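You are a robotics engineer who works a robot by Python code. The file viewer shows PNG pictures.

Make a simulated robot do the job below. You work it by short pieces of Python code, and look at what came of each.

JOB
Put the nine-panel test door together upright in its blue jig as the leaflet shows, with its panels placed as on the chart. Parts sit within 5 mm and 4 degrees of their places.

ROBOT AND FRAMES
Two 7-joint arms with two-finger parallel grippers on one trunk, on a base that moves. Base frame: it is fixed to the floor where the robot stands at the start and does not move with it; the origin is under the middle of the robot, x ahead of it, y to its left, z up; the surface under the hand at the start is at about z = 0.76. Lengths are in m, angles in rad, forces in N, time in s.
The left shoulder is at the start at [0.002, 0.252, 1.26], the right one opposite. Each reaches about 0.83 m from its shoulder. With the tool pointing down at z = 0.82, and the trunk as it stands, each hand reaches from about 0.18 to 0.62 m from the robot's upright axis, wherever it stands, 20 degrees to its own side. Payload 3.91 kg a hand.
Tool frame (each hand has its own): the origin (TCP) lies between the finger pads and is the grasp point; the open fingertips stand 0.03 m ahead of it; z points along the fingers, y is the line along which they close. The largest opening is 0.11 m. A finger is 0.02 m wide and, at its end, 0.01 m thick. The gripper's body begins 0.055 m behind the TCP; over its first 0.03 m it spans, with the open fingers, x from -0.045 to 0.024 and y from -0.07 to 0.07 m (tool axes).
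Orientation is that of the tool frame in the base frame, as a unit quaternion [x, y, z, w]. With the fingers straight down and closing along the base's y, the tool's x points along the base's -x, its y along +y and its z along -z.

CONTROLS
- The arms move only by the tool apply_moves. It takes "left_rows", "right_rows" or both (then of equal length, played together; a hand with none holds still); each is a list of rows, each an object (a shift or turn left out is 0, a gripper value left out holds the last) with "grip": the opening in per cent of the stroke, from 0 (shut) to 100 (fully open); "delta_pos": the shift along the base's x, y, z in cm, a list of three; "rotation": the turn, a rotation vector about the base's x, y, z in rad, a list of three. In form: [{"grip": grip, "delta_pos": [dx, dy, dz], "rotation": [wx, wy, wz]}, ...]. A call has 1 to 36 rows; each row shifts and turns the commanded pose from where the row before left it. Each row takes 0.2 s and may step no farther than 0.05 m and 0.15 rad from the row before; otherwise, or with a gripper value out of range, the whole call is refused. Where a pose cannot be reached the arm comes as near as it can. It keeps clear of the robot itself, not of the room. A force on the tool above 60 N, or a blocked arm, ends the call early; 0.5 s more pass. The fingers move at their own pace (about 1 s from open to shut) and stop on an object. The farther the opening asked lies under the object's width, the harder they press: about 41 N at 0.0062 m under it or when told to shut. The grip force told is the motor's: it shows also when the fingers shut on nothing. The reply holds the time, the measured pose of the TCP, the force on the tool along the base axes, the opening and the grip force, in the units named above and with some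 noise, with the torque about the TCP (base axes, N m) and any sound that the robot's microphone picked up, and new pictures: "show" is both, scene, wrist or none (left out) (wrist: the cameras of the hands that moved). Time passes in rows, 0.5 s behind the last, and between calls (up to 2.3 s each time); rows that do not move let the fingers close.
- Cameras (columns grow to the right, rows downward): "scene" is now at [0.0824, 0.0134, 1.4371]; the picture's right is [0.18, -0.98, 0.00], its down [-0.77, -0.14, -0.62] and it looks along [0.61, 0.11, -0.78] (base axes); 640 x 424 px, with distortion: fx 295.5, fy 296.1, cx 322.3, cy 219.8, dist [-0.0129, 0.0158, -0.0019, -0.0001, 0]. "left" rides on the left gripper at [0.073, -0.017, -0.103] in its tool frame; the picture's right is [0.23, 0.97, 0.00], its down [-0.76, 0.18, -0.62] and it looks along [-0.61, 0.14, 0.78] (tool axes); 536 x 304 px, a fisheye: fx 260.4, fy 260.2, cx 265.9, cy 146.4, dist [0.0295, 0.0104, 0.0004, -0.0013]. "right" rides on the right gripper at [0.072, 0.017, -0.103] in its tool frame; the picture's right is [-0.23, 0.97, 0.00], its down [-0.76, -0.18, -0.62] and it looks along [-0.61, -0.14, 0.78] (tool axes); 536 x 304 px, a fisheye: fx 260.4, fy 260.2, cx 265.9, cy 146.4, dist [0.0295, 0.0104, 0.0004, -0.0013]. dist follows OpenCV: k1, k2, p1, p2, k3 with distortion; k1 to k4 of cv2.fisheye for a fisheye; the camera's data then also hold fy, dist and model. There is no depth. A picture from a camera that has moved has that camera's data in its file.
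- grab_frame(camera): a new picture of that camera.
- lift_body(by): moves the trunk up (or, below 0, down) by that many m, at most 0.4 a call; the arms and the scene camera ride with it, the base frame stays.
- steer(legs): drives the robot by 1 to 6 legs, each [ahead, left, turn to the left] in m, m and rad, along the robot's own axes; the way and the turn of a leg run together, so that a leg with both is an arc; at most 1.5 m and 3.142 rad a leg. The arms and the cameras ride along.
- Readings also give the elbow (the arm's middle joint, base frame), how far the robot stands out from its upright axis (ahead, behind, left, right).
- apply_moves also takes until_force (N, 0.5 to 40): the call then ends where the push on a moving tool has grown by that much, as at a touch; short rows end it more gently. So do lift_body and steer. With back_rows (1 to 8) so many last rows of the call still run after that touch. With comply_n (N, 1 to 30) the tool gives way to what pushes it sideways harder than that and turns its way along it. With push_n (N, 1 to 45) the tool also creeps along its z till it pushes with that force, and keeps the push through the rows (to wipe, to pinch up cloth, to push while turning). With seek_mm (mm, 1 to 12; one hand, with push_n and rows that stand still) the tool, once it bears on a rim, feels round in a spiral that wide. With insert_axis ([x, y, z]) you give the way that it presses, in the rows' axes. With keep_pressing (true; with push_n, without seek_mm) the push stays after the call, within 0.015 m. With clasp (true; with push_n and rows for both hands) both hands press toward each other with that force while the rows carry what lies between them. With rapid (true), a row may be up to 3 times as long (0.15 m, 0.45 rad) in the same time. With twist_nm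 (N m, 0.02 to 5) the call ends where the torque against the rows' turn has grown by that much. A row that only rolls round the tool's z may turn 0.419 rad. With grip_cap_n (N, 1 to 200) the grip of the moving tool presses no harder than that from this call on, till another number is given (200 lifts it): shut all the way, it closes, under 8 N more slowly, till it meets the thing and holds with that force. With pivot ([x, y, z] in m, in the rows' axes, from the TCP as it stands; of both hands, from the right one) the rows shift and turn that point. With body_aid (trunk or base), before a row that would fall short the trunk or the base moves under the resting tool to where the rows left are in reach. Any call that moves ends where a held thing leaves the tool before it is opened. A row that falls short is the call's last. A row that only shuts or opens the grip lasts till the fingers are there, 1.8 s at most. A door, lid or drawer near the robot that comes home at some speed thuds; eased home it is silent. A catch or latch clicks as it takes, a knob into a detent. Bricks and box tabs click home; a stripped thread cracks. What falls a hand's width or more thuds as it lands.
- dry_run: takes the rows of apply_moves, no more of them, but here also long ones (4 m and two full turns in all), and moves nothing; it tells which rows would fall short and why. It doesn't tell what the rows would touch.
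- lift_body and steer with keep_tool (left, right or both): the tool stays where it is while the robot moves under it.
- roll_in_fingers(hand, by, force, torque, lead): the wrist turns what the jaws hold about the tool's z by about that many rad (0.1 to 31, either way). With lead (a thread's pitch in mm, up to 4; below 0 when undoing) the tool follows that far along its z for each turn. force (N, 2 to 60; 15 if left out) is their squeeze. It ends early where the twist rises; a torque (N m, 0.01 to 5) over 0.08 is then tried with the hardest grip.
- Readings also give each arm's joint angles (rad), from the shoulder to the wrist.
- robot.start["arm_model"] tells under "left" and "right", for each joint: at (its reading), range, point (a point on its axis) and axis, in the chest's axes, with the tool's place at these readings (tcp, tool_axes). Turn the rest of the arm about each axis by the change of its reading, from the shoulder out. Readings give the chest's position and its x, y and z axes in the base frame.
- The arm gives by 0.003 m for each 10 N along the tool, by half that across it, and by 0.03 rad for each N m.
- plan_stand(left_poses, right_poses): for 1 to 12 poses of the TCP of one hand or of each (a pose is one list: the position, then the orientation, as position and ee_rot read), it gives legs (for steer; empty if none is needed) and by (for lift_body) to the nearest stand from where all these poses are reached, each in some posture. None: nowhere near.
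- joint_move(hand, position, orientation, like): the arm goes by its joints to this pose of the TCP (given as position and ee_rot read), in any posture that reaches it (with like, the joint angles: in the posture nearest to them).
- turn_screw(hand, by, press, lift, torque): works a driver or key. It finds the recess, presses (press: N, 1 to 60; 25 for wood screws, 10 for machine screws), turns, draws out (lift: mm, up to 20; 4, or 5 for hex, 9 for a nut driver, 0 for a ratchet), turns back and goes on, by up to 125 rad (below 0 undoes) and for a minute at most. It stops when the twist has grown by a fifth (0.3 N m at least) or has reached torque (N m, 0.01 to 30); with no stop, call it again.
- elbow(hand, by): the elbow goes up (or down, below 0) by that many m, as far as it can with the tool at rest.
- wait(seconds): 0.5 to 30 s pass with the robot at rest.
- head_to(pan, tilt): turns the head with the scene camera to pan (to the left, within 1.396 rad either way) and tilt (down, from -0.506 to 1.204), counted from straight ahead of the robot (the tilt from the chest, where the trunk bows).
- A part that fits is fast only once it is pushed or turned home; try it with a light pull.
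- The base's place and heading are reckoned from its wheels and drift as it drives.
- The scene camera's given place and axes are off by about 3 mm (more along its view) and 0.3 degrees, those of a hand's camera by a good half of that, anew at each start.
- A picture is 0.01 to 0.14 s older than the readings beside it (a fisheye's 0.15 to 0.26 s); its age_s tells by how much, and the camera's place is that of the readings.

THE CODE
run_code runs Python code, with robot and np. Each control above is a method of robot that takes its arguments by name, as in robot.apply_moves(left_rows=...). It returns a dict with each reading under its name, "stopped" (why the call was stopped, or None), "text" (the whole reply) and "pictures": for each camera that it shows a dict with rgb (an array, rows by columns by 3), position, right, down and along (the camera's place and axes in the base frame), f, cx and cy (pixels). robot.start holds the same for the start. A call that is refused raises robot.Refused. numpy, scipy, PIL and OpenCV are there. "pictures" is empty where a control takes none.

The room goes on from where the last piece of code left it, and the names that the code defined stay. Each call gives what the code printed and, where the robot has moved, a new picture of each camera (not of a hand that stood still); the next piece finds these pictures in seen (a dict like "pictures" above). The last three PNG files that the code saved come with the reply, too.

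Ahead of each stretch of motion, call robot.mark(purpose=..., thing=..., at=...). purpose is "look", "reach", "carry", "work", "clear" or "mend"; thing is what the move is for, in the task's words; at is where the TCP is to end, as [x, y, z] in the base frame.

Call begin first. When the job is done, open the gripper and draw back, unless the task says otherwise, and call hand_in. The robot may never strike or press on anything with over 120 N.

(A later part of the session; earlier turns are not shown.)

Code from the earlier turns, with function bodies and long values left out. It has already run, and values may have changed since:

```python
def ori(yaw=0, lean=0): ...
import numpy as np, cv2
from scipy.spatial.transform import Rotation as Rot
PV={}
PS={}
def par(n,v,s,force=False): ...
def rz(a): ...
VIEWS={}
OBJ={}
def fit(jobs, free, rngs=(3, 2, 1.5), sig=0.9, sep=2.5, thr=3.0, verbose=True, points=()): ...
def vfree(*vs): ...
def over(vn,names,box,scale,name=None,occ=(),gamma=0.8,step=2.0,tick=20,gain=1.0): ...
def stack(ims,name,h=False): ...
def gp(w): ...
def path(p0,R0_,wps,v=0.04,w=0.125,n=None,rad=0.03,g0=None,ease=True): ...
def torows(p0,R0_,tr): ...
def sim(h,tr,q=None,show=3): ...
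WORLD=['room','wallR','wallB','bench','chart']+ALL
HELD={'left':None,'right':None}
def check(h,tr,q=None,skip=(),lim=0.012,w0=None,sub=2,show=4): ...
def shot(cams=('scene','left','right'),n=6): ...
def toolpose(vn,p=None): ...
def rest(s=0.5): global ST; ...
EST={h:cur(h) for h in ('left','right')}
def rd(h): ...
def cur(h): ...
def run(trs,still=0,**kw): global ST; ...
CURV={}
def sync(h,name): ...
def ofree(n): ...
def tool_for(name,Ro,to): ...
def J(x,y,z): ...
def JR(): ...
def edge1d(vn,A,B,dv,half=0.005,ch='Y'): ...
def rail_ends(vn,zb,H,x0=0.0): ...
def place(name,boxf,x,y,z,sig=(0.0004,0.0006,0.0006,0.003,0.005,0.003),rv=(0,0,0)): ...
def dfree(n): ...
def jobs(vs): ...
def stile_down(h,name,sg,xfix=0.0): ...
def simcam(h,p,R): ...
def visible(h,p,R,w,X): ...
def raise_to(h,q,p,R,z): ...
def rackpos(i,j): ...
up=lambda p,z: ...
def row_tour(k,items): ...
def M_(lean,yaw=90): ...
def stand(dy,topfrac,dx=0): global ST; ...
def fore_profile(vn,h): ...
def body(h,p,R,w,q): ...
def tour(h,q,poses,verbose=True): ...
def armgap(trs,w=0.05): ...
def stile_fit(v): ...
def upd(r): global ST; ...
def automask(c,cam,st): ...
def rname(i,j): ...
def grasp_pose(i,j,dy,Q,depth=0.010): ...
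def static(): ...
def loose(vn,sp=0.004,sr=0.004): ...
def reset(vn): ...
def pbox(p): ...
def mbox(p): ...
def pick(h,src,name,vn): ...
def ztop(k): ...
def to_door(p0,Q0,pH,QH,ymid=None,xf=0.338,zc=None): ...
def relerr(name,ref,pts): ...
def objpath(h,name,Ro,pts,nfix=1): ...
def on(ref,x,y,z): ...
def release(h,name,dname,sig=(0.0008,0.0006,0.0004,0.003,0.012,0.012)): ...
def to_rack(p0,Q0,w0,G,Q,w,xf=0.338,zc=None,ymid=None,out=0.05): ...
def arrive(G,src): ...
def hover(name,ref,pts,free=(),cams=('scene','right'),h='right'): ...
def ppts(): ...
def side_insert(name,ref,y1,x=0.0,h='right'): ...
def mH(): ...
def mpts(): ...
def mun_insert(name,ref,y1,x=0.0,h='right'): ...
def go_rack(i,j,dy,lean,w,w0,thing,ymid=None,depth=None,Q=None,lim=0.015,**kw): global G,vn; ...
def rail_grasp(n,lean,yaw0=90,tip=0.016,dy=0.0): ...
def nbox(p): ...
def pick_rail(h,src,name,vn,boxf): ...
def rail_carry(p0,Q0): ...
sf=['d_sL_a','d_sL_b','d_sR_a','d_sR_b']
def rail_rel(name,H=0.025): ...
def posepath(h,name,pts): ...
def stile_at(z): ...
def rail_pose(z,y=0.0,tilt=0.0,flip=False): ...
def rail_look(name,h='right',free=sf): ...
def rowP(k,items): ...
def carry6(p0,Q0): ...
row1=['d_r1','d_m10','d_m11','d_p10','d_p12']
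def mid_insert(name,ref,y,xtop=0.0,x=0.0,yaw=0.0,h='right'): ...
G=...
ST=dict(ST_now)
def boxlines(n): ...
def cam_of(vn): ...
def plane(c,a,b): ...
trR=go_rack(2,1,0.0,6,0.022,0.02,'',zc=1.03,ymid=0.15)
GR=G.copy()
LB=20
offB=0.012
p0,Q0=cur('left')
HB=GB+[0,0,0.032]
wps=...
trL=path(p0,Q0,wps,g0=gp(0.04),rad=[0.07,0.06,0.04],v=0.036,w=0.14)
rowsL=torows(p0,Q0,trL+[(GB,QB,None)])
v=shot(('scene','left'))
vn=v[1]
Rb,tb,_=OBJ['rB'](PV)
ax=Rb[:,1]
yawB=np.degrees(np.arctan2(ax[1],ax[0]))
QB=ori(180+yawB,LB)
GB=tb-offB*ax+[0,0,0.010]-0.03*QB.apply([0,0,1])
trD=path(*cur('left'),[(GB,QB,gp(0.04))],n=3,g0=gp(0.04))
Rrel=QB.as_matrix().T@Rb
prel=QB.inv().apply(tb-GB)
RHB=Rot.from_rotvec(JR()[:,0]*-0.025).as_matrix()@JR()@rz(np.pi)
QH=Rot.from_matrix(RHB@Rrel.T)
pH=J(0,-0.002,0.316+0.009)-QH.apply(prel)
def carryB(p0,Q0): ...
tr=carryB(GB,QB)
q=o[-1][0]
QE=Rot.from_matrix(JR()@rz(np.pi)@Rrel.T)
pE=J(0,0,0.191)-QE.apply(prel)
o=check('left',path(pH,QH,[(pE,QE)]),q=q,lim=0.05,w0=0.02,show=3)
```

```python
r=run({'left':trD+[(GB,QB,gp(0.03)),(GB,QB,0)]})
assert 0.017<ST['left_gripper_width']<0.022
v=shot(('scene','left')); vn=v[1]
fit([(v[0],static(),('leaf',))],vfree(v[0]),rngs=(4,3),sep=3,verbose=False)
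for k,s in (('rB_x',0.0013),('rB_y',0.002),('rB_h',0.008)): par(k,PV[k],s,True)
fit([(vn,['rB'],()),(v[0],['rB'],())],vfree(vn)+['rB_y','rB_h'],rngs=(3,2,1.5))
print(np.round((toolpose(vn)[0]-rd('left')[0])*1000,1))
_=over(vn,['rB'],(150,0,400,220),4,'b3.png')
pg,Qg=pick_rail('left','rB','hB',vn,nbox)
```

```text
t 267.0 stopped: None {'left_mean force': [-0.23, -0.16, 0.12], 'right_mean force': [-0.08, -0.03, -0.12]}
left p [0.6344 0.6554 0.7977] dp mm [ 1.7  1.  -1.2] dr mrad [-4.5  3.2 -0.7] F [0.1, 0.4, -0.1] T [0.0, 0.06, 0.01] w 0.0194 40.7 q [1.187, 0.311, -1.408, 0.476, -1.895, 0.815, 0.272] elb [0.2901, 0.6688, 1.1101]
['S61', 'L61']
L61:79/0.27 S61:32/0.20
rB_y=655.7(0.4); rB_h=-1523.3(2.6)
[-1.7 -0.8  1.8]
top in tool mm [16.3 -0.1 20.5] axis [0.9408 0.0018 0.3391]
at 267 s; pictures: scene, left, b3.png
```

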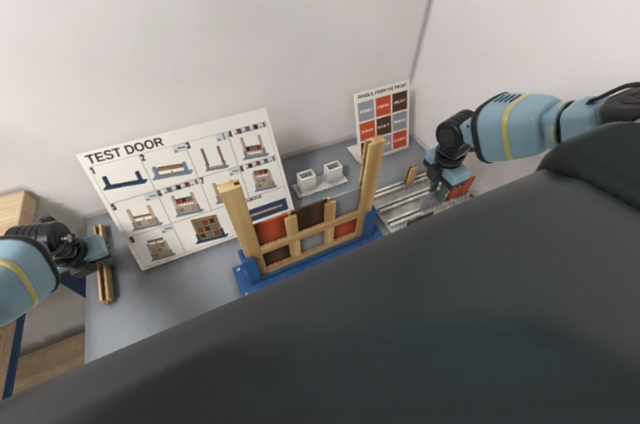

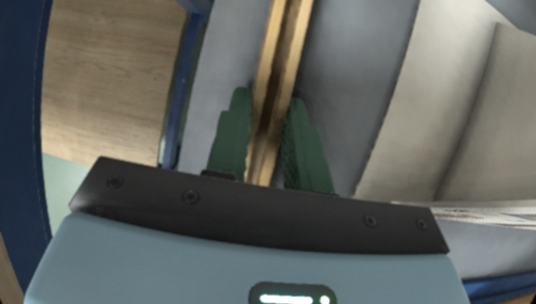

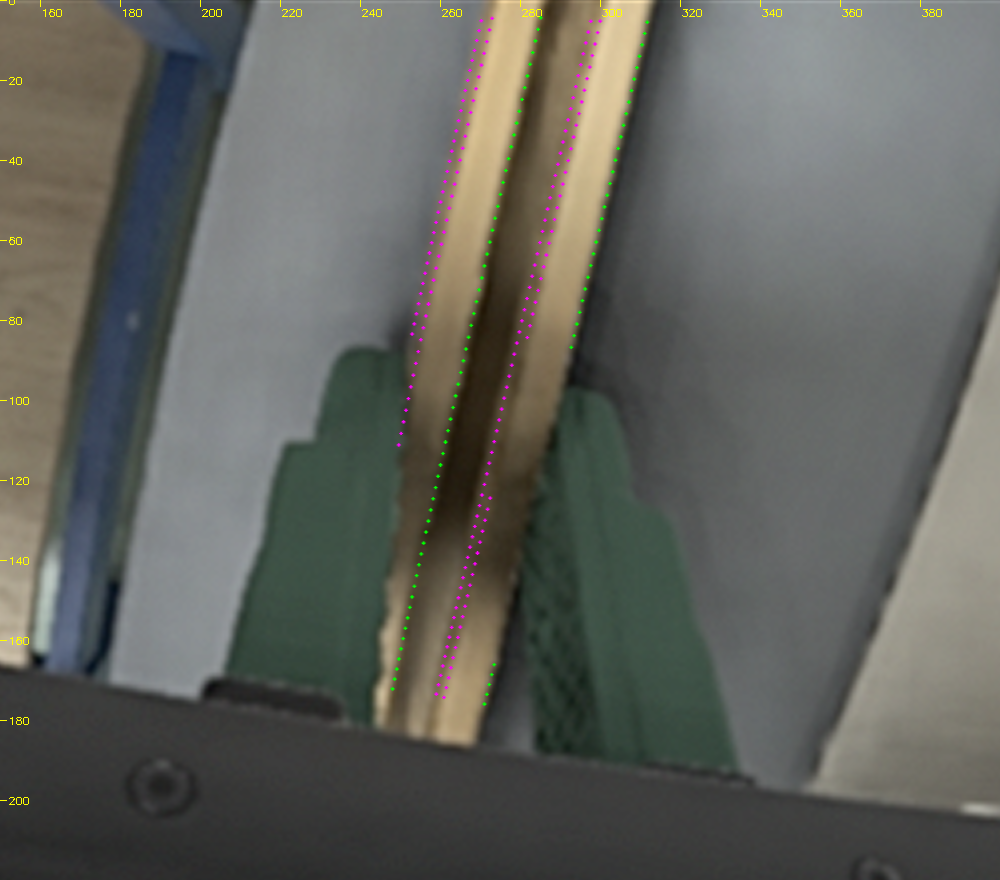

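```python
pH,QH=tool_for('hB',RHB,J(0,-0.002,0.316+0.009)); PS['hB_t0']=0.003
tr=carryB(*cur('left')); _=check('left',tr,lim=0.03,w0=0.02,show=0)
robot.mark(purpose='carry',thing='narrow rail',at=[float(a) for a in tool_for('hB',JR()@rz(np.pi),J(0,0,0.191))[0]])
run({'left':tr},still=4)
def rail_look(name,h='right',free=sf,cams=('scene','right','left')):
    v=shot(cams); vh=[k for k in v if VIEWS[k]['cam']==h][0]; CURV[h]=vh
    for k in v: fit([(k,static(),('leaf',name))],vfree(k),rngs=(4,3),sep=3,verbose=False)
    fit([(k,static()+[name],('leaf',)) for k in v],vfree(*v)+ofree(name)+list(free),rngs=(3,2,1.5),sep=2.0)
    print(np.round([PV[a]*1000 for a in vfree(vh)],1),np.round((toolpose(vh)[0]-rd(h)[0])*1000,1)); rail_rel(name); EST[h]=toolpose(vh); sync(h,name); return v
v=rail_look('hB','left',cams=('scene','left')); vS,vL=v
a=stack([over(vS,['hB','d_sL','d_sR'],(210,155,260,200),14),over(vS,['hB','d_sL','d_sR'],(345,115,395,160),14)],'t.png',h=True)
_=over(vL,['hB','d_sL','d_sR','jig','d_p11','d_m10','d_p10','d_r1'],(150,0,400,220),4,'b3.png')
```

```text
left 26 rows; near: {'finger-room': '13@0', 'held-room': '6@0', 'body-bench': '23@0', 'body-leaf': '23@0', 'held-d_sL': '6@25', 'held-d_sR': '12@25'} maxerr 0.0000
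t 273.1 stopped: None {'left_mean force': [-0.09, -0.21, -0.73], 'right_mean force': [0.35, -0.14, 0.06]}
left p [0.4457 0.186  1.13  ] dp mm [ 0.7  0.4 -2.3] dr mrad [-3.1  0.4  2.4] F [-0.3, -0.2, -0.2] T [-0.02, 0.03, 0.03] w 0.0194 41.4 q [1.67, -0.093, -1.381, 1.213, -1.553, 1.384, -0.288] elb [0.3326, 0.5387, 1.2591]
['S62', 'L62']
S62:712/0.21 L62:368/0.29
hB_t0=1.0(1.1); hB_t1=0.1(0.1); hB_t2=-0.7(0.5); hB_r0=-0.1(2.7); hB_r1=-1.9(2.8); hB_r2=0.7(1.5); d_sL_a=1.5(1.3); d_sL_b=0.8(1.6); d_sR_a=-0.7(1.7); d_sR_b=1.3(1.7)
[-0.1  0.2 -0.3 -1.1  1.   0.6] [0.6 0.2 1.5]
d_sL bottom corner: x 0.15 gap 1.81 z over top 5.88 | top corner gap 1.09
d_sR bottom corner: x 1.56 gap -2.05 z over top 12.65 | top corner gap -1.39
hB rot err mrad [27.2 -1.9  2.6] pos err mm [array([ -1.2 ,   2.07, 325.32])]
at 273 s; pictures: scene, left, t.png, b3.png
```

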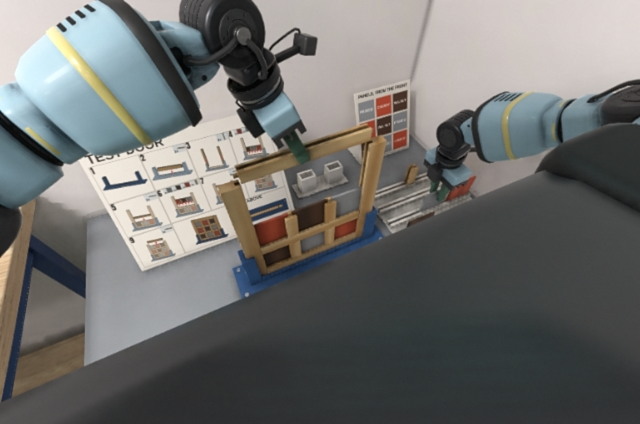

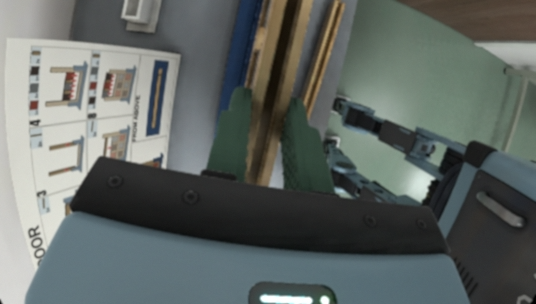

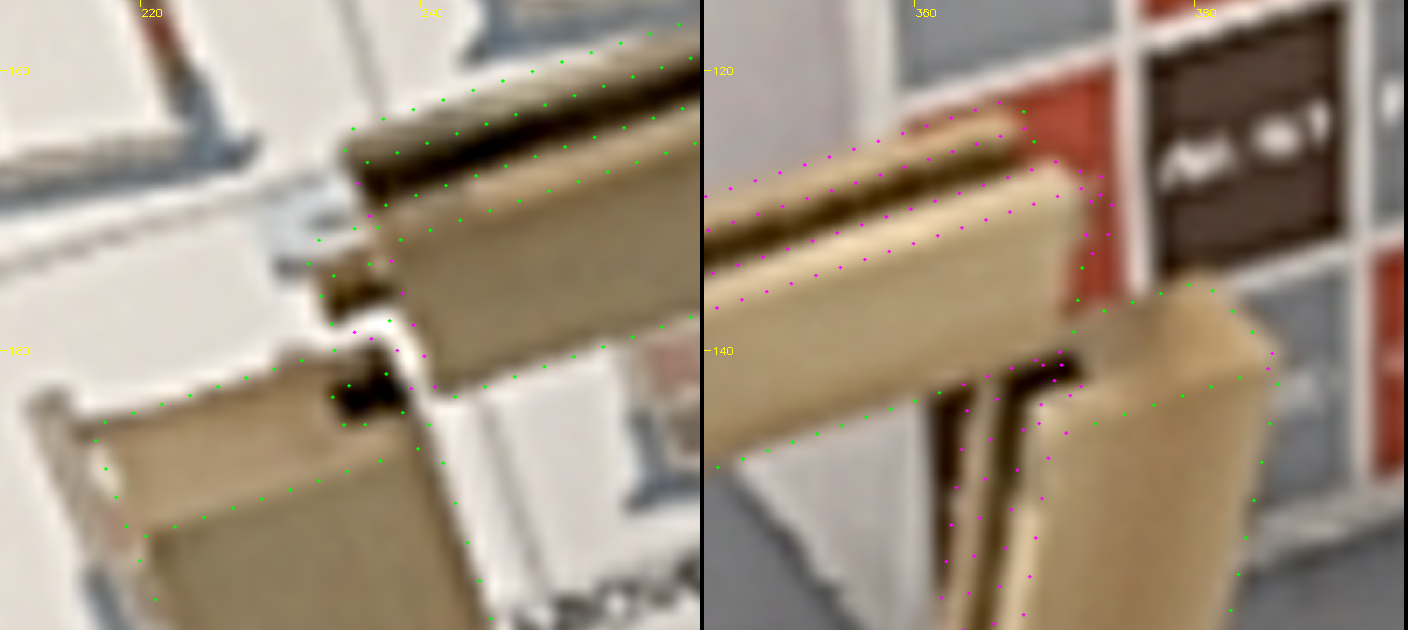

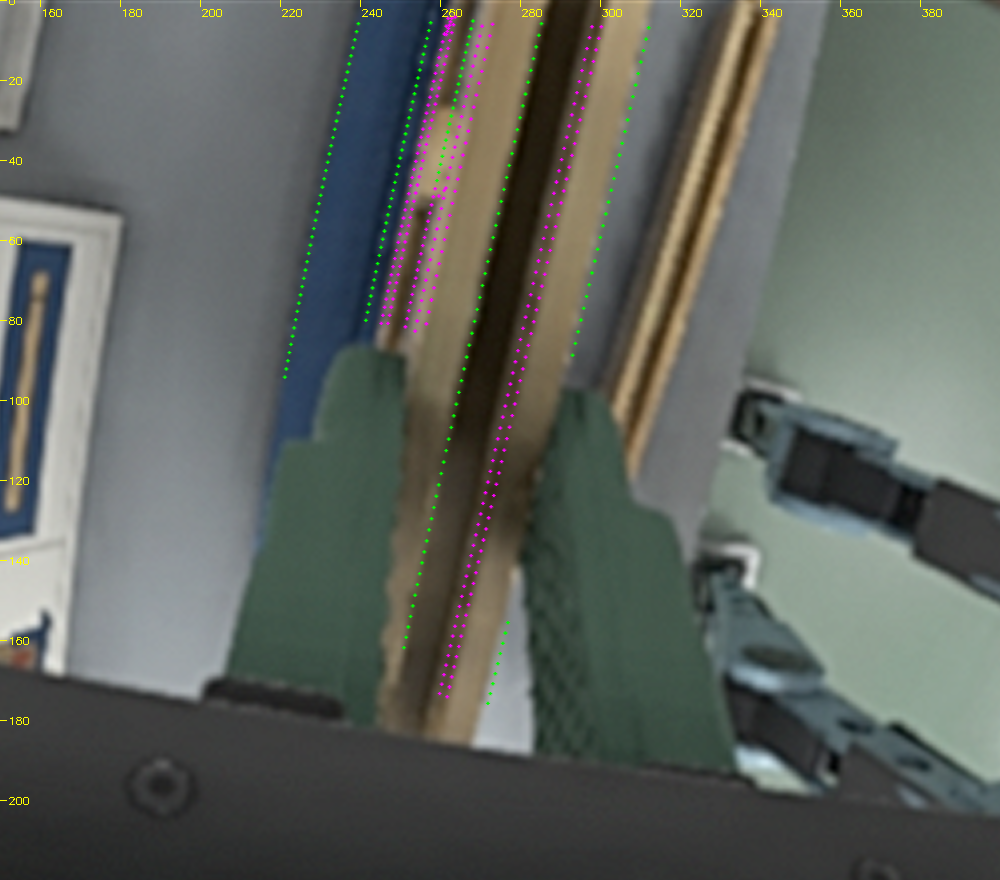

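```python
PV['hB_t0']-=0.0006; sync('left','hB'); rail_rel('hB')
print(np.round(np.array(stile_at(0.316))*1000,2))
def entry(flip,dz=0.0):
    S=0.316; f=dict(flip=flip)
    return [(*rail_pose(S+0.0045,-0.0022,0.03,**f),2),(*rail_pose(S+0.0005,-0.0017,0.03,**f),2),(*rail_pose(S,0.0014,0.03,**f),2),(*rail_pose(S-0.001,0.0014,0.025,**f),1),(*rail_pose(S-0.0045,0.0012,0.0,**f),3),(*rail_pose(S-0.007,0.0002,0.0,**f),1),(*rail_pose(S-0.013,0.0,0.0,**f),3),(*rail_pose(S-0.030,0.0,0.0,**f),4)]
tr=posepath('left','hB',entry(True))
run({'left':tr},until_force=3.5)
rest(0.5); print(ST['left_mean force'],ST['left_wrist_torque'])
v=rail_look('hB','left',cams=('scene','left')); vS,vL=v
_=over(vS,['hB','d_sL','d_sR'],(205,120,395,215),8,'b1.png')
```

```text
d_sL bottom corner: x 0.16 gap 1.25 z over top 5.66 | top corner gap 0.53
d_sR bottom corner: x 1.56 gap -1.50 z over top 12.43 | top corner gap -0.83
hB rot err mrad [27.2 -1.9  2.6] pos err mm [array([ -1.19,   1.51, 325.1 ])]
[[   0.58  139.7   316.15]
 [  -0.03 -139.98  316.  ]]
t 277.1 stopped: None {}
left p [0.4445 0.1861 1.0929] dp mm [-0.9 -0.5 -0.1] dr mrad [ 2.4 -3.8 -2.5] F [0.5, -0.7, 0.1] T [0.03, -0.02, 0.0] w 0.0194 40.3 q [1.623, -0.098, -1.431, 1.21, -1.592, 1.353, -0.298] elb [0.3289, 0.5361, 1.2409]
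[-0.19, -0.8, -0.16] [-0.02, 0.02, 0.02]
['S63', 'L63']
S63:660/0.20 L63:386/0.36
hB_t0=0.8(1.1); hB_t1=0.1(0.1); hB_t2=-0.1(0.5); hB_r0=-0.4(2.7); hB_r1=-1.7(3.0); hB_r2=0.9(1.5); d_sL_a=-0.1(1.3); d_sL_b=1.5(1.6); d_sR_a=-0.6(1.7); d_sR_b=2.0(1.6)
[-0.  -0.7  0.3  1.5 -0.4  0.2] [0.3 0.6 1.4]
d_sL bottom corner: x -0.60 gap 0.62 z over top -28.88 | top corner gap 0.68
d_sR bottom corner: x -0.94 gap -0.40 z over top -29.31 | top corner gap -0.47
hB rot err mrad [-2.4  2.8 -4.6] pos err mm [array([  0.29,   0.43, 286.98])]
at 278 s; pictures: scene, left, b1.png
```

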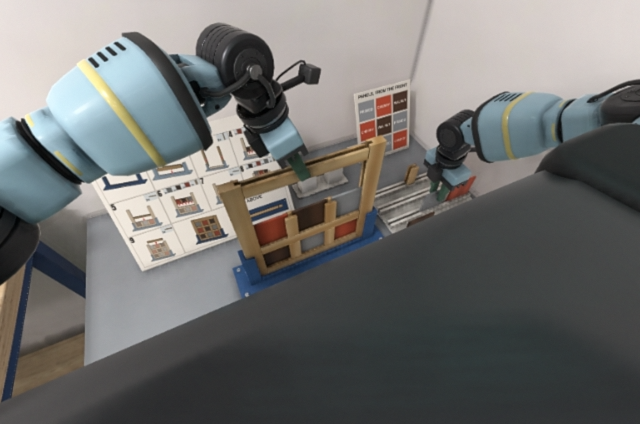

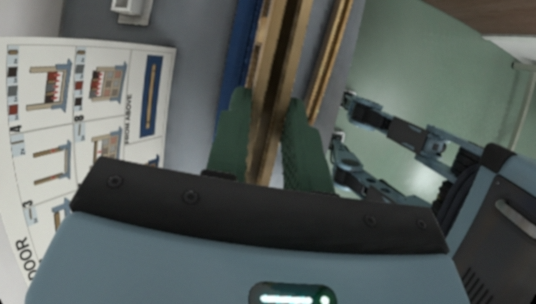

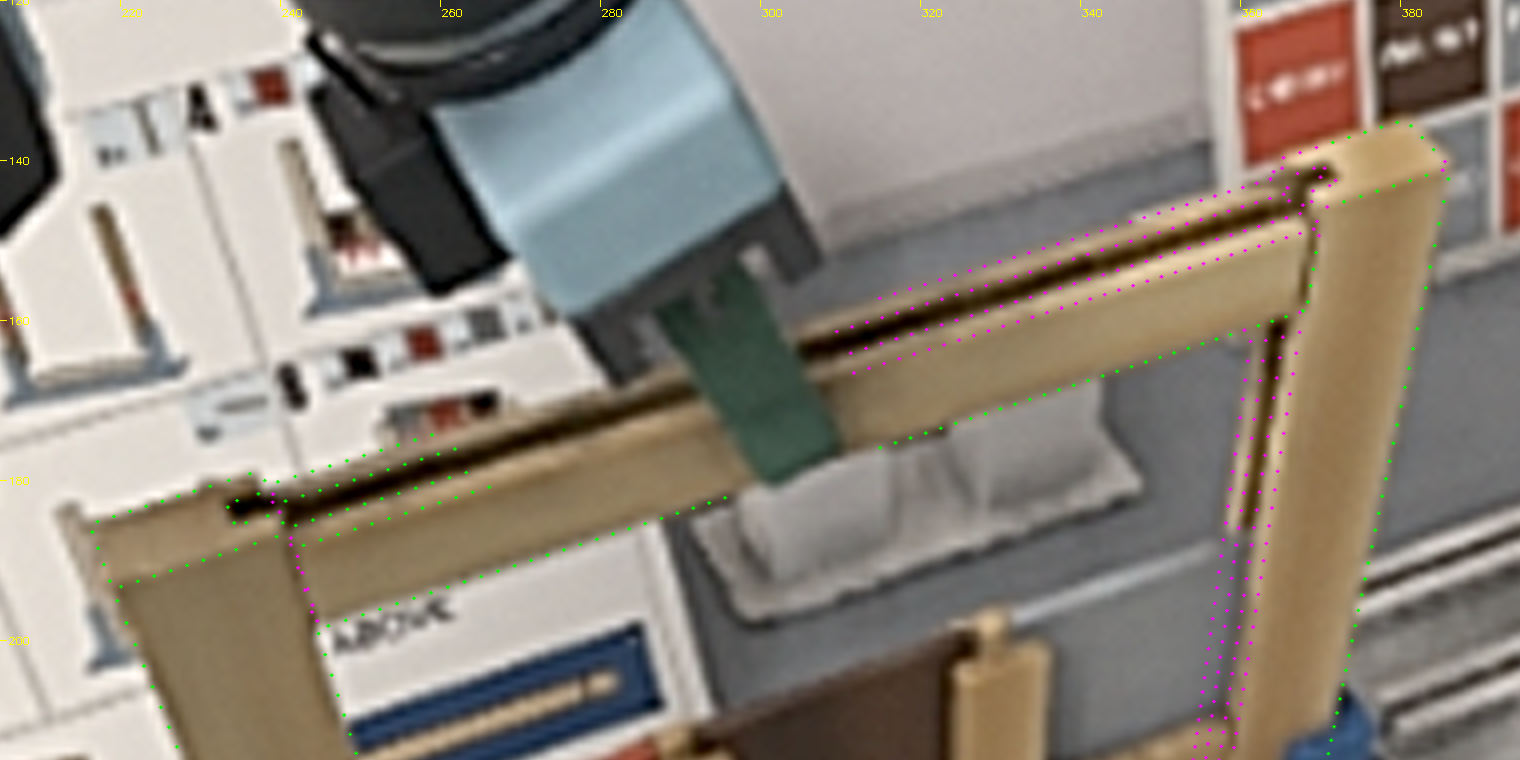

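```python
def rp(z,y,x,flip):
    p,R=rail_pose(z,y,0.0,flip); return p+JR()@[x,0,0],R
print(np.round(np.array(stile_at(0.2))*1000,2))
pts=[(*rp(0.28,-0.0007,0.0001,True),1),(*rp(0.215,-0.0007,0.0002,True),7),(*rp(0.202,-0.0007,0.0002,True),3),(*rp(0.194,-0.0007,0.0002,True),4),(*rp(0.1865,-0.0007,0.0002,True),5)]
tr=posepath('left','hB',pts)
_=check('left',tr,lim=0.03,w0=0.02,show=0)
run({'left':tr},until_force=5)
rest(0.5); print(ST['left_mean force'],ST['left_wrist_torque'])
v=rail_look('hB','left',cams=('scene','left')); vS,vL=v
_=over(vS,['hB','d_sL','d_sR','d_p11']+row1,(215,160,395,270),8,'b2.png')
```

```text
[[   0.62  140.18  200.15]
 [  -0.05 -140.08  200.  ]]
left 20 rows; near: {'held-d_sR': '-1@0', 'held-d_sL': '0@0', 'held-d_m11': '-1@17', 'held-d_m10': '-1@17', 'held-d_p10': '-0@17', 'held-d_p12': '-0@17', 'held-d_p11': '1@12', 'body-d_sL': '23@11', 'finger-d_p11': '7@16', 'finger-d_m10': '11@19', 'wrist-d_sL': '23@19', 'finger-d_p10': '26@19', 'fore-d_sL': '27@19'} maxerr 0.0000
t 283.3 stopped: stopped in row 20 (left hand): the force on the tool changed by as much as was asked; the commanded pose now lies on the row's line, as far along as the tool got {'stopped in row 20 (left hand)': "the force on the tool changed by as much as was asked; the commanded pose now lies on the row's line, as far along as the tool got"}
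left p [0.4457 0.1854 0.9983] dp mm [ 0.1 -1.3  4.3] dr mrad [ 2.2 -0.8 -3. ] F [0.9, -0.1, 0.7] T [-0.01, -0.02, 0.03] w 0.0194 40.8 q [1.478, -0.103, -1.527, 1.168, -1.679, 1.22, -0.342] elb [0.3243, 0.5356, 1.1885]
[-0.19, -0.19, -0.03] [0.03, -0.01, 0.0]
['S64', 'L64']
S64:562/0.20 L64:474/0.42
hB_t0=1.5(1.6); hB_t1=0.0(0.1); hB_t2=-0.4(0.6); hB_r0=2.1(2.6); hB_r1=-0.6(3.7); hB_r2=0.6(1.5); d_sL_a=-0.2(1.5); d_sL_b=0.1(2.0); d_sR_a=-0.6(1.7); d_sR_b=2.1(1.6)
[-0.1  0.1 -0.3 -0.4  0.6  0.5] [-0.4  1.   0.5]
d_sL bottom corner: x 0.43 gap 1.72 z over top -124.17 | top corner gap 1.74
d_sR bottom corner: x -0.24 gap -1.43 z over top -124.20 | top corner gap -1.46
hB rot err mrad [-0.8  2.8 -5. ] pos err mm [array([ -0.3 ,   1.51, 191.88])]
at 284 s; pictures: scene, left, b2.png
```

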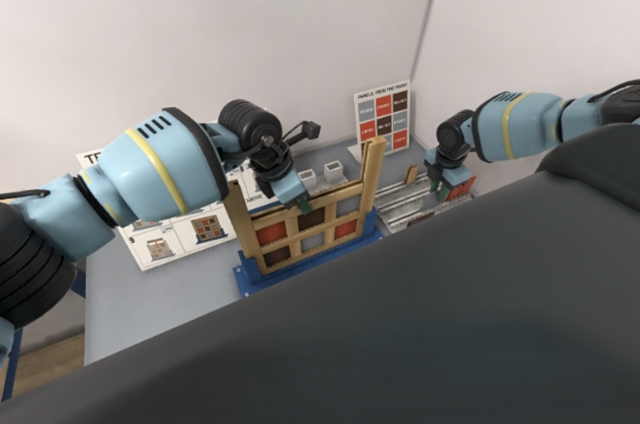

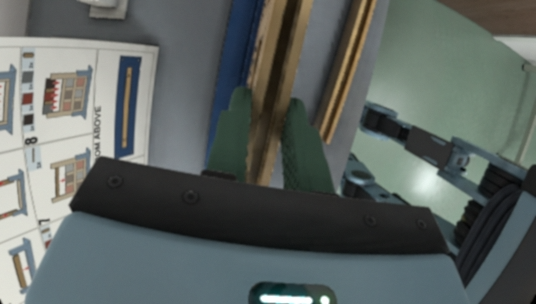

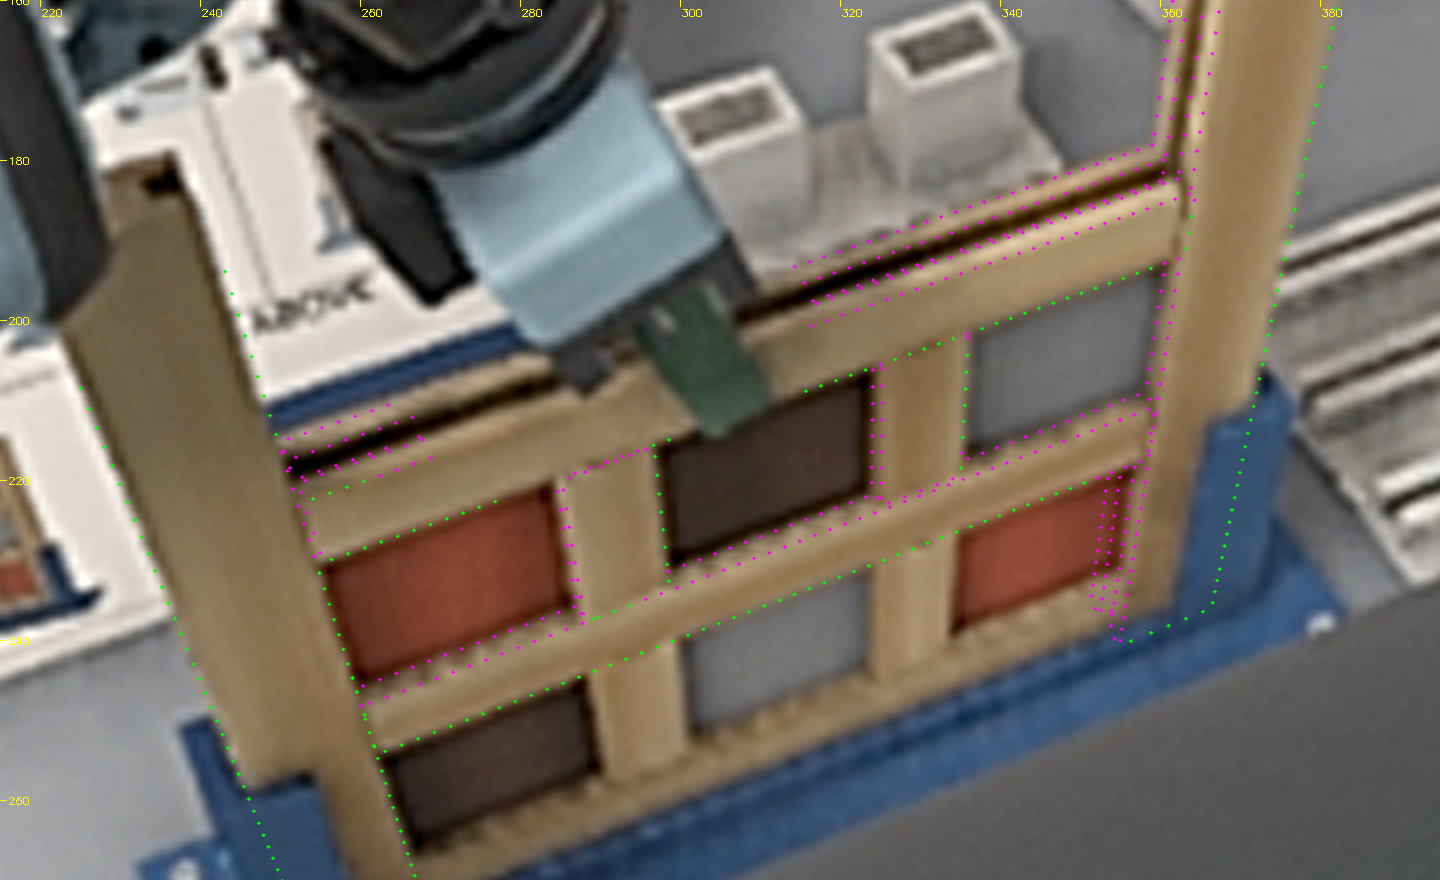

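```python
release('left','hB','d_r2'); place('d_r2',nbox,0.0003,0.0,0.1911,sig=(0.0005,0.0003,0.001,0.002,0.005,0.003),rv=(0,0,-0.003))
Rr2=JR()@rz(-0.003)
vn=arrive(GR,'p21')
_=over(vn,['p21','p22','p10','rack'],(150,0,400,220),4,'b3.png')
pg,Qg=pick('right','p21','h11',vn)
pH,QH=tool_for('h11',Rr2,on('d_r2',0,0.0896-0.012,0.005+PV['PH'])); print(pH)
pE,QE=tool_for('h11',Rr2,on('d_r2',0,0.0896,-0.008+PV['PH']))
kw=dict(ymid=0.17,zc=1.125,xf=0.33)
trR=to_door(pg,Qg,pH,QH,**kw)
o=check('right',trR,lim=0.035,w0=0.005,show=4)
_=check('right',path(pH,QH,[(pE,QE)]),q=o[-1][0],lim=0.035,w0=0.02,show=0)
p0,Q0=cur('left'); PL=np.array([0.355,0.53,1.19]); QL=ori(-5,-3)
def retreatL(p0,Q0): return path(p0,Q0,[(p0+[0,0.0,0.05]-0.02*Q0.apply([0,0,1]),Q0,gp(0.036)),(np.array([0.42,0.26,1.16]),M_(14,78),gp(0.04)),(PL,QL,gp(0.04))],g0=gp(0.036),rad=[0.03,0.06],v=0.04,w=0.135)
trL=retreatL(p0,Q0)
_=check('left',trL,lim=0.035,w0=0.036,show=4); armgap({'left':trL,'right':trR})
```

```text
d_r2 [  0.3  -1.5 191.9]
['R65']
R65:973/0.14
p21_dy=1.0(0.9); p21_b=2.2(1.6)
[ 0.3  1.   1.  -2.5  0.9 -0.9] [-0.1 -0.7  0.7]
top in tool mm [-0.9 -0.3 10.6]
[0.446  0.242  1.0803]
3 tcp [ 0.432 -0.204  0.968] q [ 1.76  1.24 -1.99  1.45  1.53 -1.26 -1.33] elb [ 0.143 -0.213  1.258] err 0.0000
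7 tcp [ 0.364 -0.128  1.07 ] q [ 1.99  1.43 -1.9   1.95  1.51 -1.58 -1.04] elb [ 0.082 -0.233  1.272] err 0.0000
11 tcp [ 0.33  -0.01   1.118] q [ 2.07  1.29 -1.83  2.22  1.65 -1.67 -0.64] elb [ 0.123 -0.219  1.297] err 0.0000
15 tcp [0.333 0.136 1.124] q [ 2.04  0.85 -1.78  2.23  1.76 -1.58 -0.21] elb [ 0.237 -0.137  1.335] err 0.0000
19 tcp [0.427 0.23  1.133] q [ 1.98  0.48 -1.75  1.76  1.78 -1.58 -0.3 ] elb [ 0.305 -0.033  1.343] err 0.0000
22 tcp [0.446 0.242 1.08 ] q [ 1.89  0.42 -1.81  1.68  1.7  -1.5  -0.32] elb [ 0.318 -0.015  1.316] err 0.0000
right 23 rows; near: {'held-room': '12@0', 'held-rack': '0@0', 'held-p22': '18@0', 'held-d_sL': '6@21', 'held-d_r2': '5@22', 'finger-d_sL': '33@22', 'held-d_m10': '22@22', 'held-d_p10': '22@22', 'held-d_p11': '23@22'} maxerr 0.0000
right 3 rows; near: {'finger-d_sL': '19@2', 'held-d_sL': '1@1', 'held-d_p10': '9@2', 'held-d_m10': '9@2', 'held-d_p11': '15@2', 'held-d_r2': '0@2', 'body-d_sL': '32@2'} maxerr 0.0000
3 tcp [0.435 0.221 1.107] q [ 1.65 -0.01 -1.42  1.33 -1.55  1.42 -0.35] elb [0.335 0.566 1.25 ] err 0.0000
7 tcp [0.407 0.312 1.166] q [ 1.74  0.2  -1.36  1.58 -1.43  1.62 -0.68] elb [0.334 0.636 1.282] err 0.0000
11 tcp [0.384 0.409 1.177] q [ 1.75  0.44 -1.32  1.83 -1.39  1.74 -1.16] elb [0.315 0.713 1.285] err 0.0000
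15 tcp [0.361 0.504 1.187] q [ 1.75  0.7  -1.26  2.06 -1.39  1.83 -1.71] elb [0.274 0.79  1.284] err 0.0000
17 tcp [0.355 0.53  1.19 ] q [ 1.74  0.78 -1.23  2.11 -1.39  1.85 -1.87] elb [0.258 0.811 1.283] err 0.0000
left 18 rows; near: {'body-d_sL': '23@0', 'wrist-d_sL': '29@0', 'finger-d_p10': '33@0', 'finger-d_m10': '19@0', 'finger-d_p11': '17@0', 'finger-d_r2': '8@0'} maxerr 0.0000
arm gap 161 mm ('body', 'wrist', 22)
at 284 s; pictures: b3.png
```

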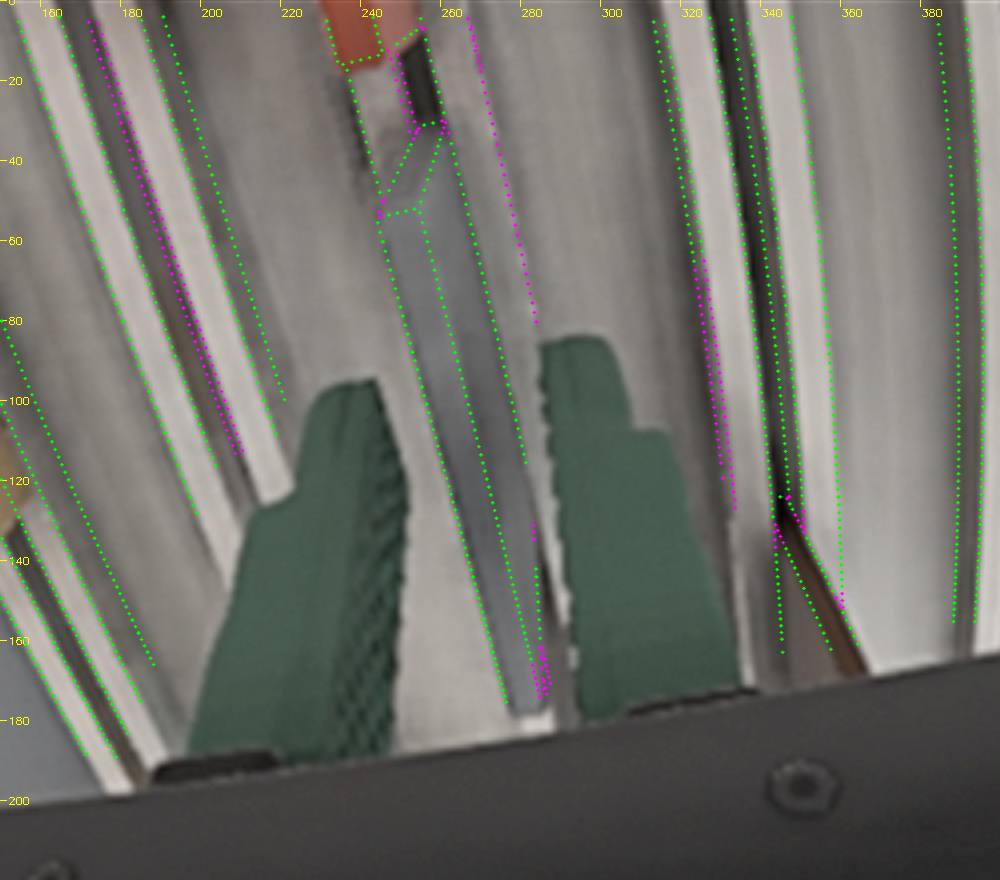

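```python
robot.mark(purpose='carry',thing='primed panel',at=[float(a) for a in pE])
r=run({'right':[(pg,Qg,gp(0.016)),(pg,Qg,0)],'left':[(p0,Q0,gp(0.036))]})
assert 0.003<ST['right_gripper_width']<0.007 and ST['left_gripper_width']>0.03
run({'right':to_door(*cur('right'),pH,QH,**kw),'left':retreatL(*cur('left'))},still=4)
v=hover('h11','d_r2',ppts(),free=['d_r2_x','d_r2_h','d_r2_z']+sf,cams=('scene','right','left'))
a=over(v[1],['h11','d_r2','d_sL'],(170,0,370,200),4)
b=over(v[0],['h11','d_r2','d_sL'],(215,140,325,240),8)
_=stack([a,b],'b1.png',h=True)
```

```text
t 284.9 stopped: None {}
right p [ 0.4364 -0.2094  0.8551] dp mm [-0.3 -0.1 -1.5] dr mrad [-1.2 -1.8 -1.4] F [0.0, -1.1, 2.2] T [-0.03, 0.0, -0.02] w 0.0046 41.8 q [1.511, 1.093, -2.023, 1.227, 1.588, -0.988, -1.375] elb [0.1807, -0.189, 1.2148]
left p [0.4457 0.1855 0.9983] dp mm [ 0.4 -0.9 -0.5] dr mrad [ 0.3 -0.2  0.6] F [-1.0, -0.2, -0.5] T [0.01, 0.01, -0.03] w 0.0365 0.0 q [1.478, -0.103, -1.529, 1.168, -1.679, 1.218, -0.342] elb [0.3237, 0.5365, 1.1936]
t 290.4 stopped: None {'left_mean force': [-0.09, 0.29, -0.08], 'right_mean force': [0.03, 0.16, -0.49]}
right p [0.4459 0.2421 1.08  ] dp mm [-0.1  0.1 -0.3] dr mrad [0.3 3.7 1.2] F [-0.5, -0.7, -0.8] T [0.01, 0.02, -0.01] w 0.0046 41.3 q [1.885, 0.419, -1.798, 1.679, 1.703, -1.506, -0.325] elb [0.3194, -0.0139, 1.3137]
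left p [0.355  0.5303 1.1887] dp mm [ 0.   0.3 -1.3] dr mrad [0.3 2.3 3.2] F [-0.8, 0.0, 0.9] T [0.0, 0.03, 0.03] w 0.0404 0.0 q [1.848, 0.799, -1.365, 2.114, -1.356, 1.766, -1.888] elb [0.2487, 0.8191, 1.3035]
['S66', 'R66', 'L66']
S66:689/0.17 R66:124/0.14 L66:398/0.19
h11_t0=0.8(0.4); h11_t1=-0.0(0.2); h11_t2=0.1(0.7); h11_r0=0.4(2.8); h11_r1=1.8(4.4); h11_r2=-0.1(2.0); d_r2_x=0.6(0.3); d_r2_h=-2.9(2.1); d_r2_z=191.6(0.5); d_sL_a=-0.6(1.1); d_sL_b=2.5(1.1); d_sR_a=-0.5(1.6); d_sR_b=1.7(1.6)
[ 0.4 -0.1  0.2 -0.5  0.7  0.8] [ 0.6 -0.   0.8]
h11 in d_r2 rot [-2.9  4.1  2. ] [array([-0.05, 37.72, 30.2 ]), array([ -0.2 , 115.42,  29.98]), array([  0.21,  76.8 , 109.59])]
at 290 s; pictures: scene, right, left, b1.png
```

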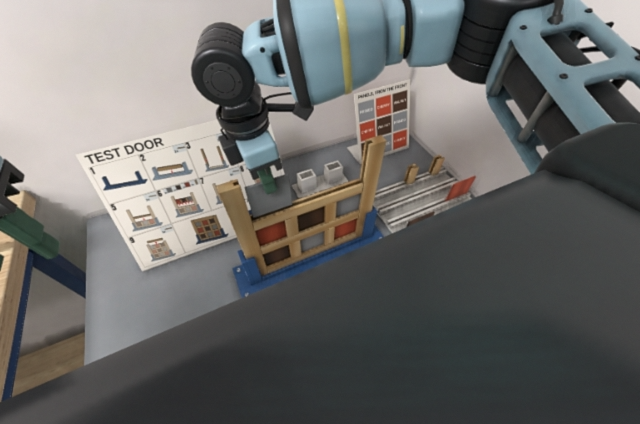

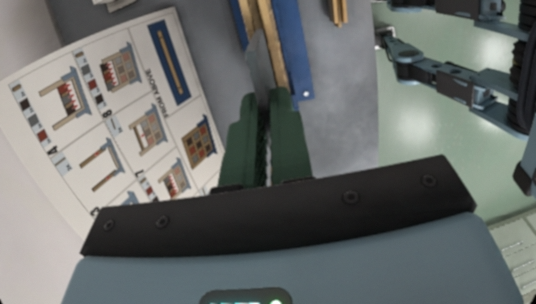

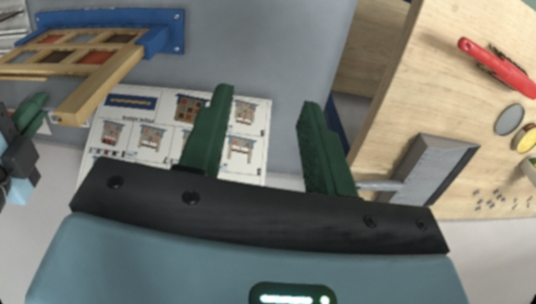

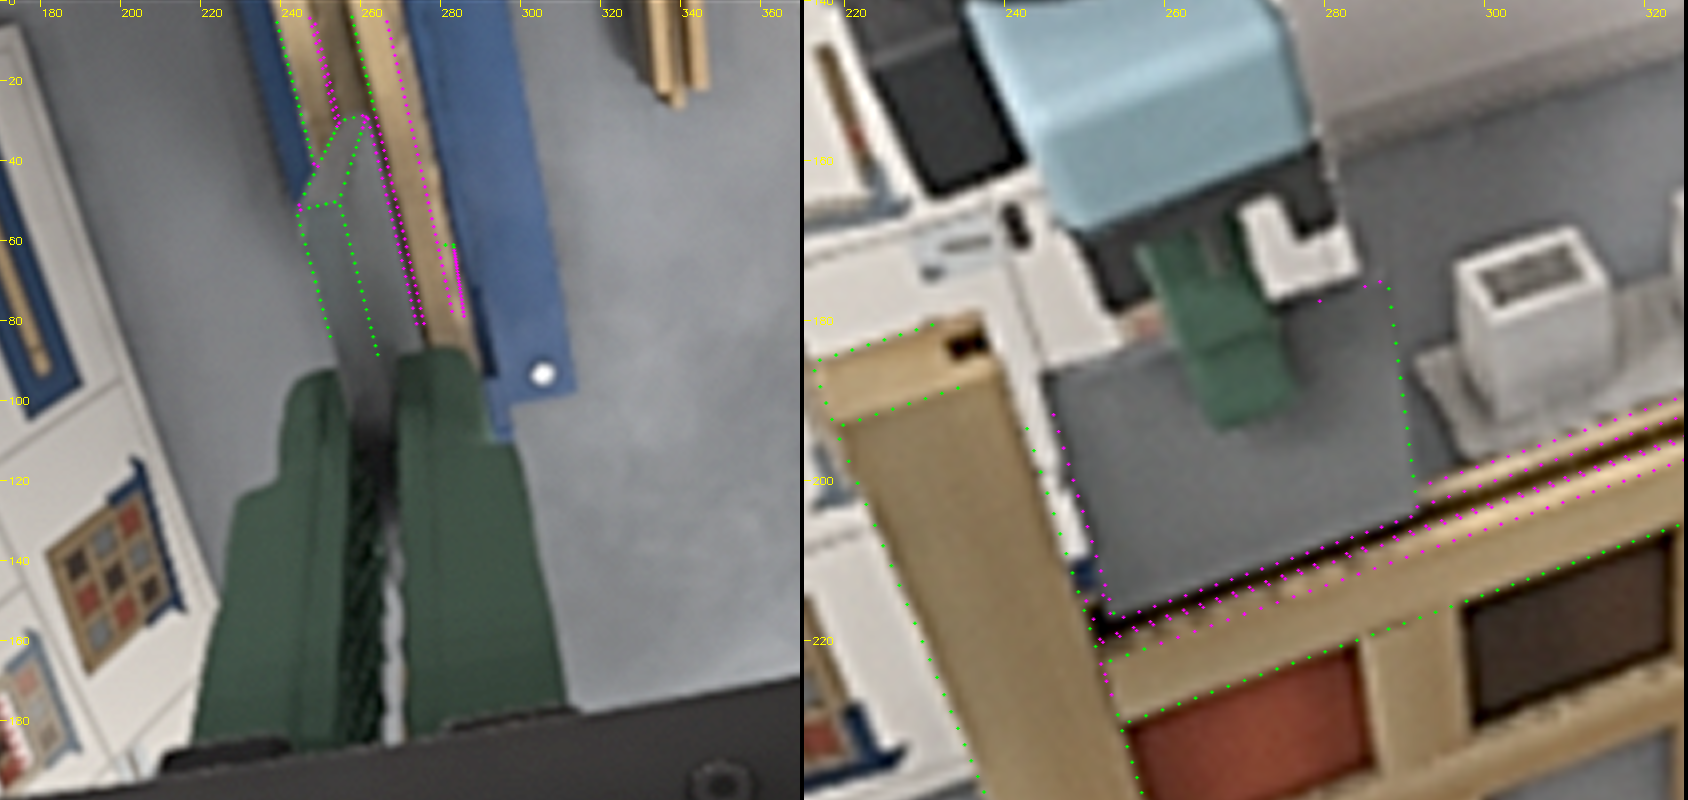

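```python
run({'right':side_insert('h11','d_r2',0.0897,x=0.0)},until_force=4)
rest(0.5); print(ST['right_mean force'],ST['right_wrist_torque'])
v=hover('h11','d_r2',ppts())
a=over(v[1],['h11','d_r2','d_sL'],(170,0,370,200),4)
b=over(v[0],['h11','d_r2','d_sL'],(215,140,325,240),8)
_=stack([a,b],'b2.png',h=True)
```

```text
t 294.1 stopped: stopped in row 16 (right hand): the force on the tool changed by as much as was asked; the commanded pose now lies on the row's line, as far along as the tool got {'stopped in row 16 (right hand)': "the force on the tool changed by as much as was asked; the commanded pose now lies on the row's line, as far along as the tool got"}
right p [0.4461 0.2564 1.0664] dp mm [-0.3  1.4  3.1] dr mrad [ 1.2 -8.   1.8] F [-0.1, 1.2, 0.8] T [0.0, 0.02, -0.06] w 0.0046 40.6 q [1.857, 0.389, -1.801, 1.672, 1.672, -1.485, -0.297] elb [0.3212, -0.0039, 1.3065]
[-0.28, 0.05, 0.09] [-0.02, -0.01, -0.01]
['S67', 'R67']
S67:691/0.18 R67:131/0.21
h11_t0=0.8(0.4); h11_t1=-0.0(0.1); h11_t2=0.2(0.6); h11_r0=0.2(2.9); h11_r1=2.0(4.4); h11_r2=-0.1(2.0)
[ 0.2  0.   0.4 -1.9 -1.7 -0.1] [-0.  -2.3  1.1]
h11 in d_r2 rot [ 0.3 -6.4  0.8] [array([ 0.25, 49.97, 16.69]), array([  0.19, 127.66,  16.72]), array([-0.29, 88.79, 96.2 ])]
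at 295 s; pictures: scene, right, b2.png
```

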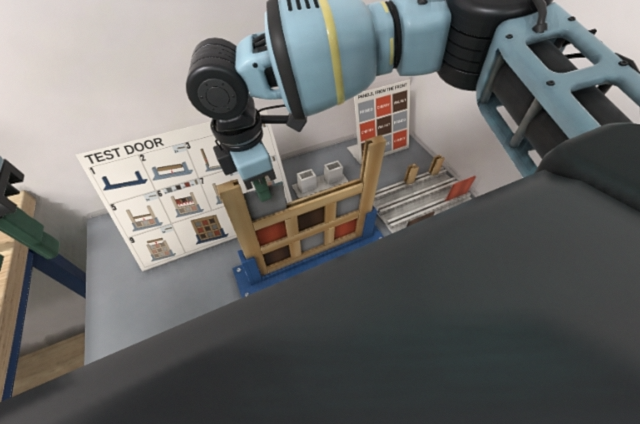

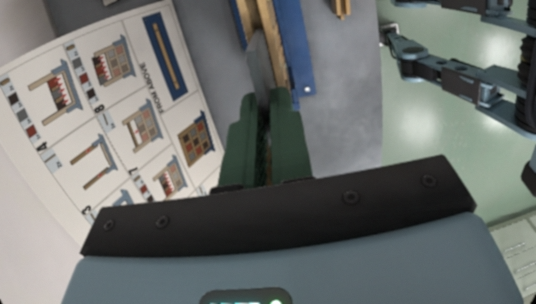

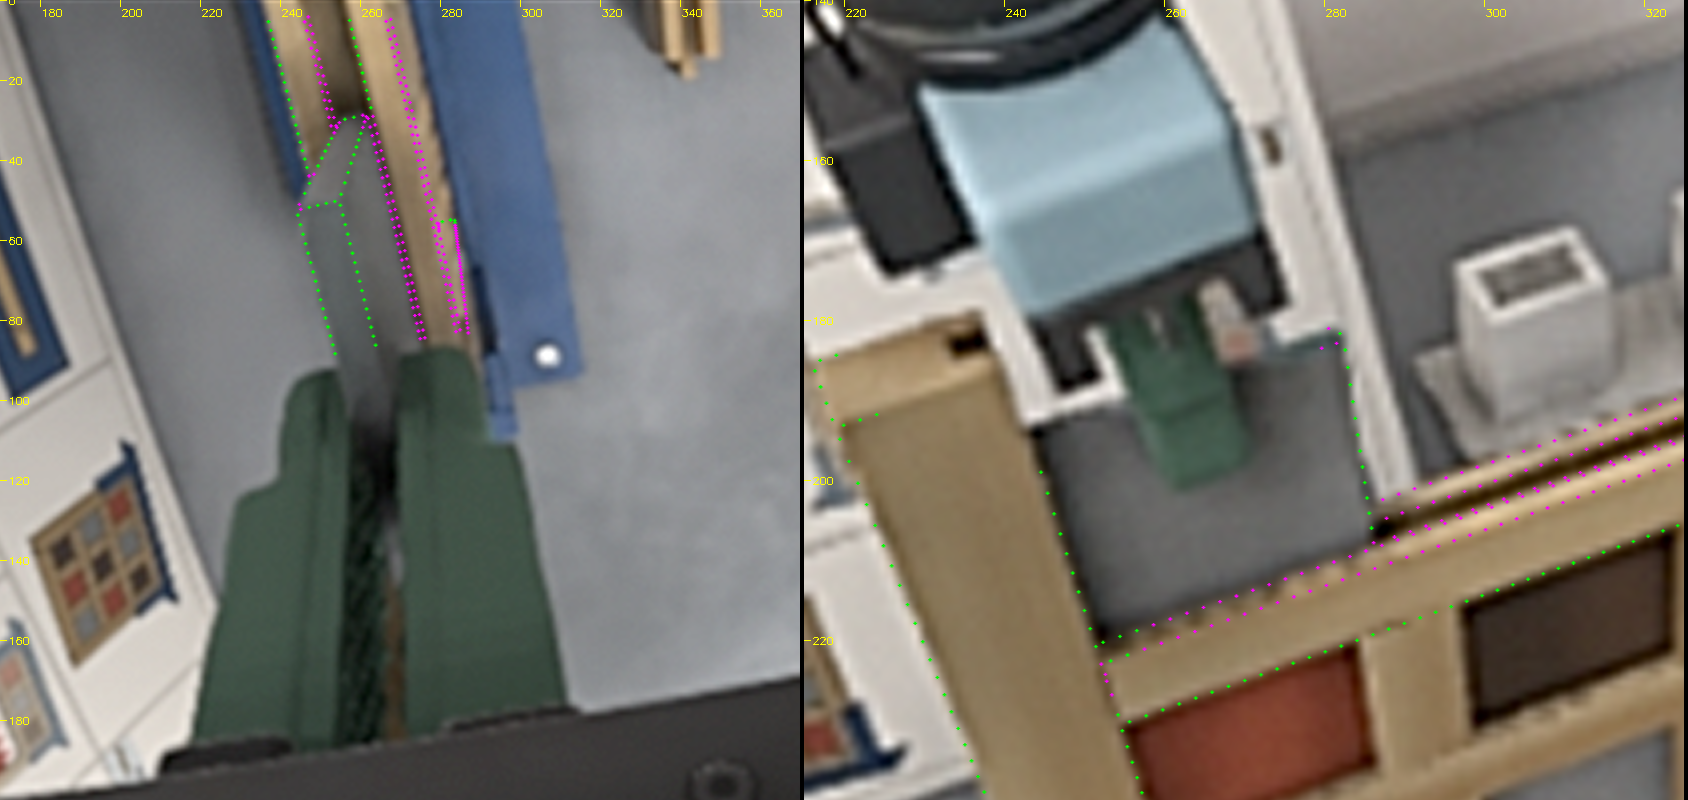

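```python
release('right','h11','d_p20')
tr=go_rack(1,0,0.004,4,0.022,0.02,'',zc=1.10,ymid=0.19,xf=0.33)
```

```text
d_p20 [  0.6  88.8 287.8]
right 20 rows; near: {'finger-d_sL': '20@0', 'finger-d_p20': '7@0', 'finger-p10': '8@18'} maxerr 0.0000
at 295 s; pictures: none, as the robot has not moved
```

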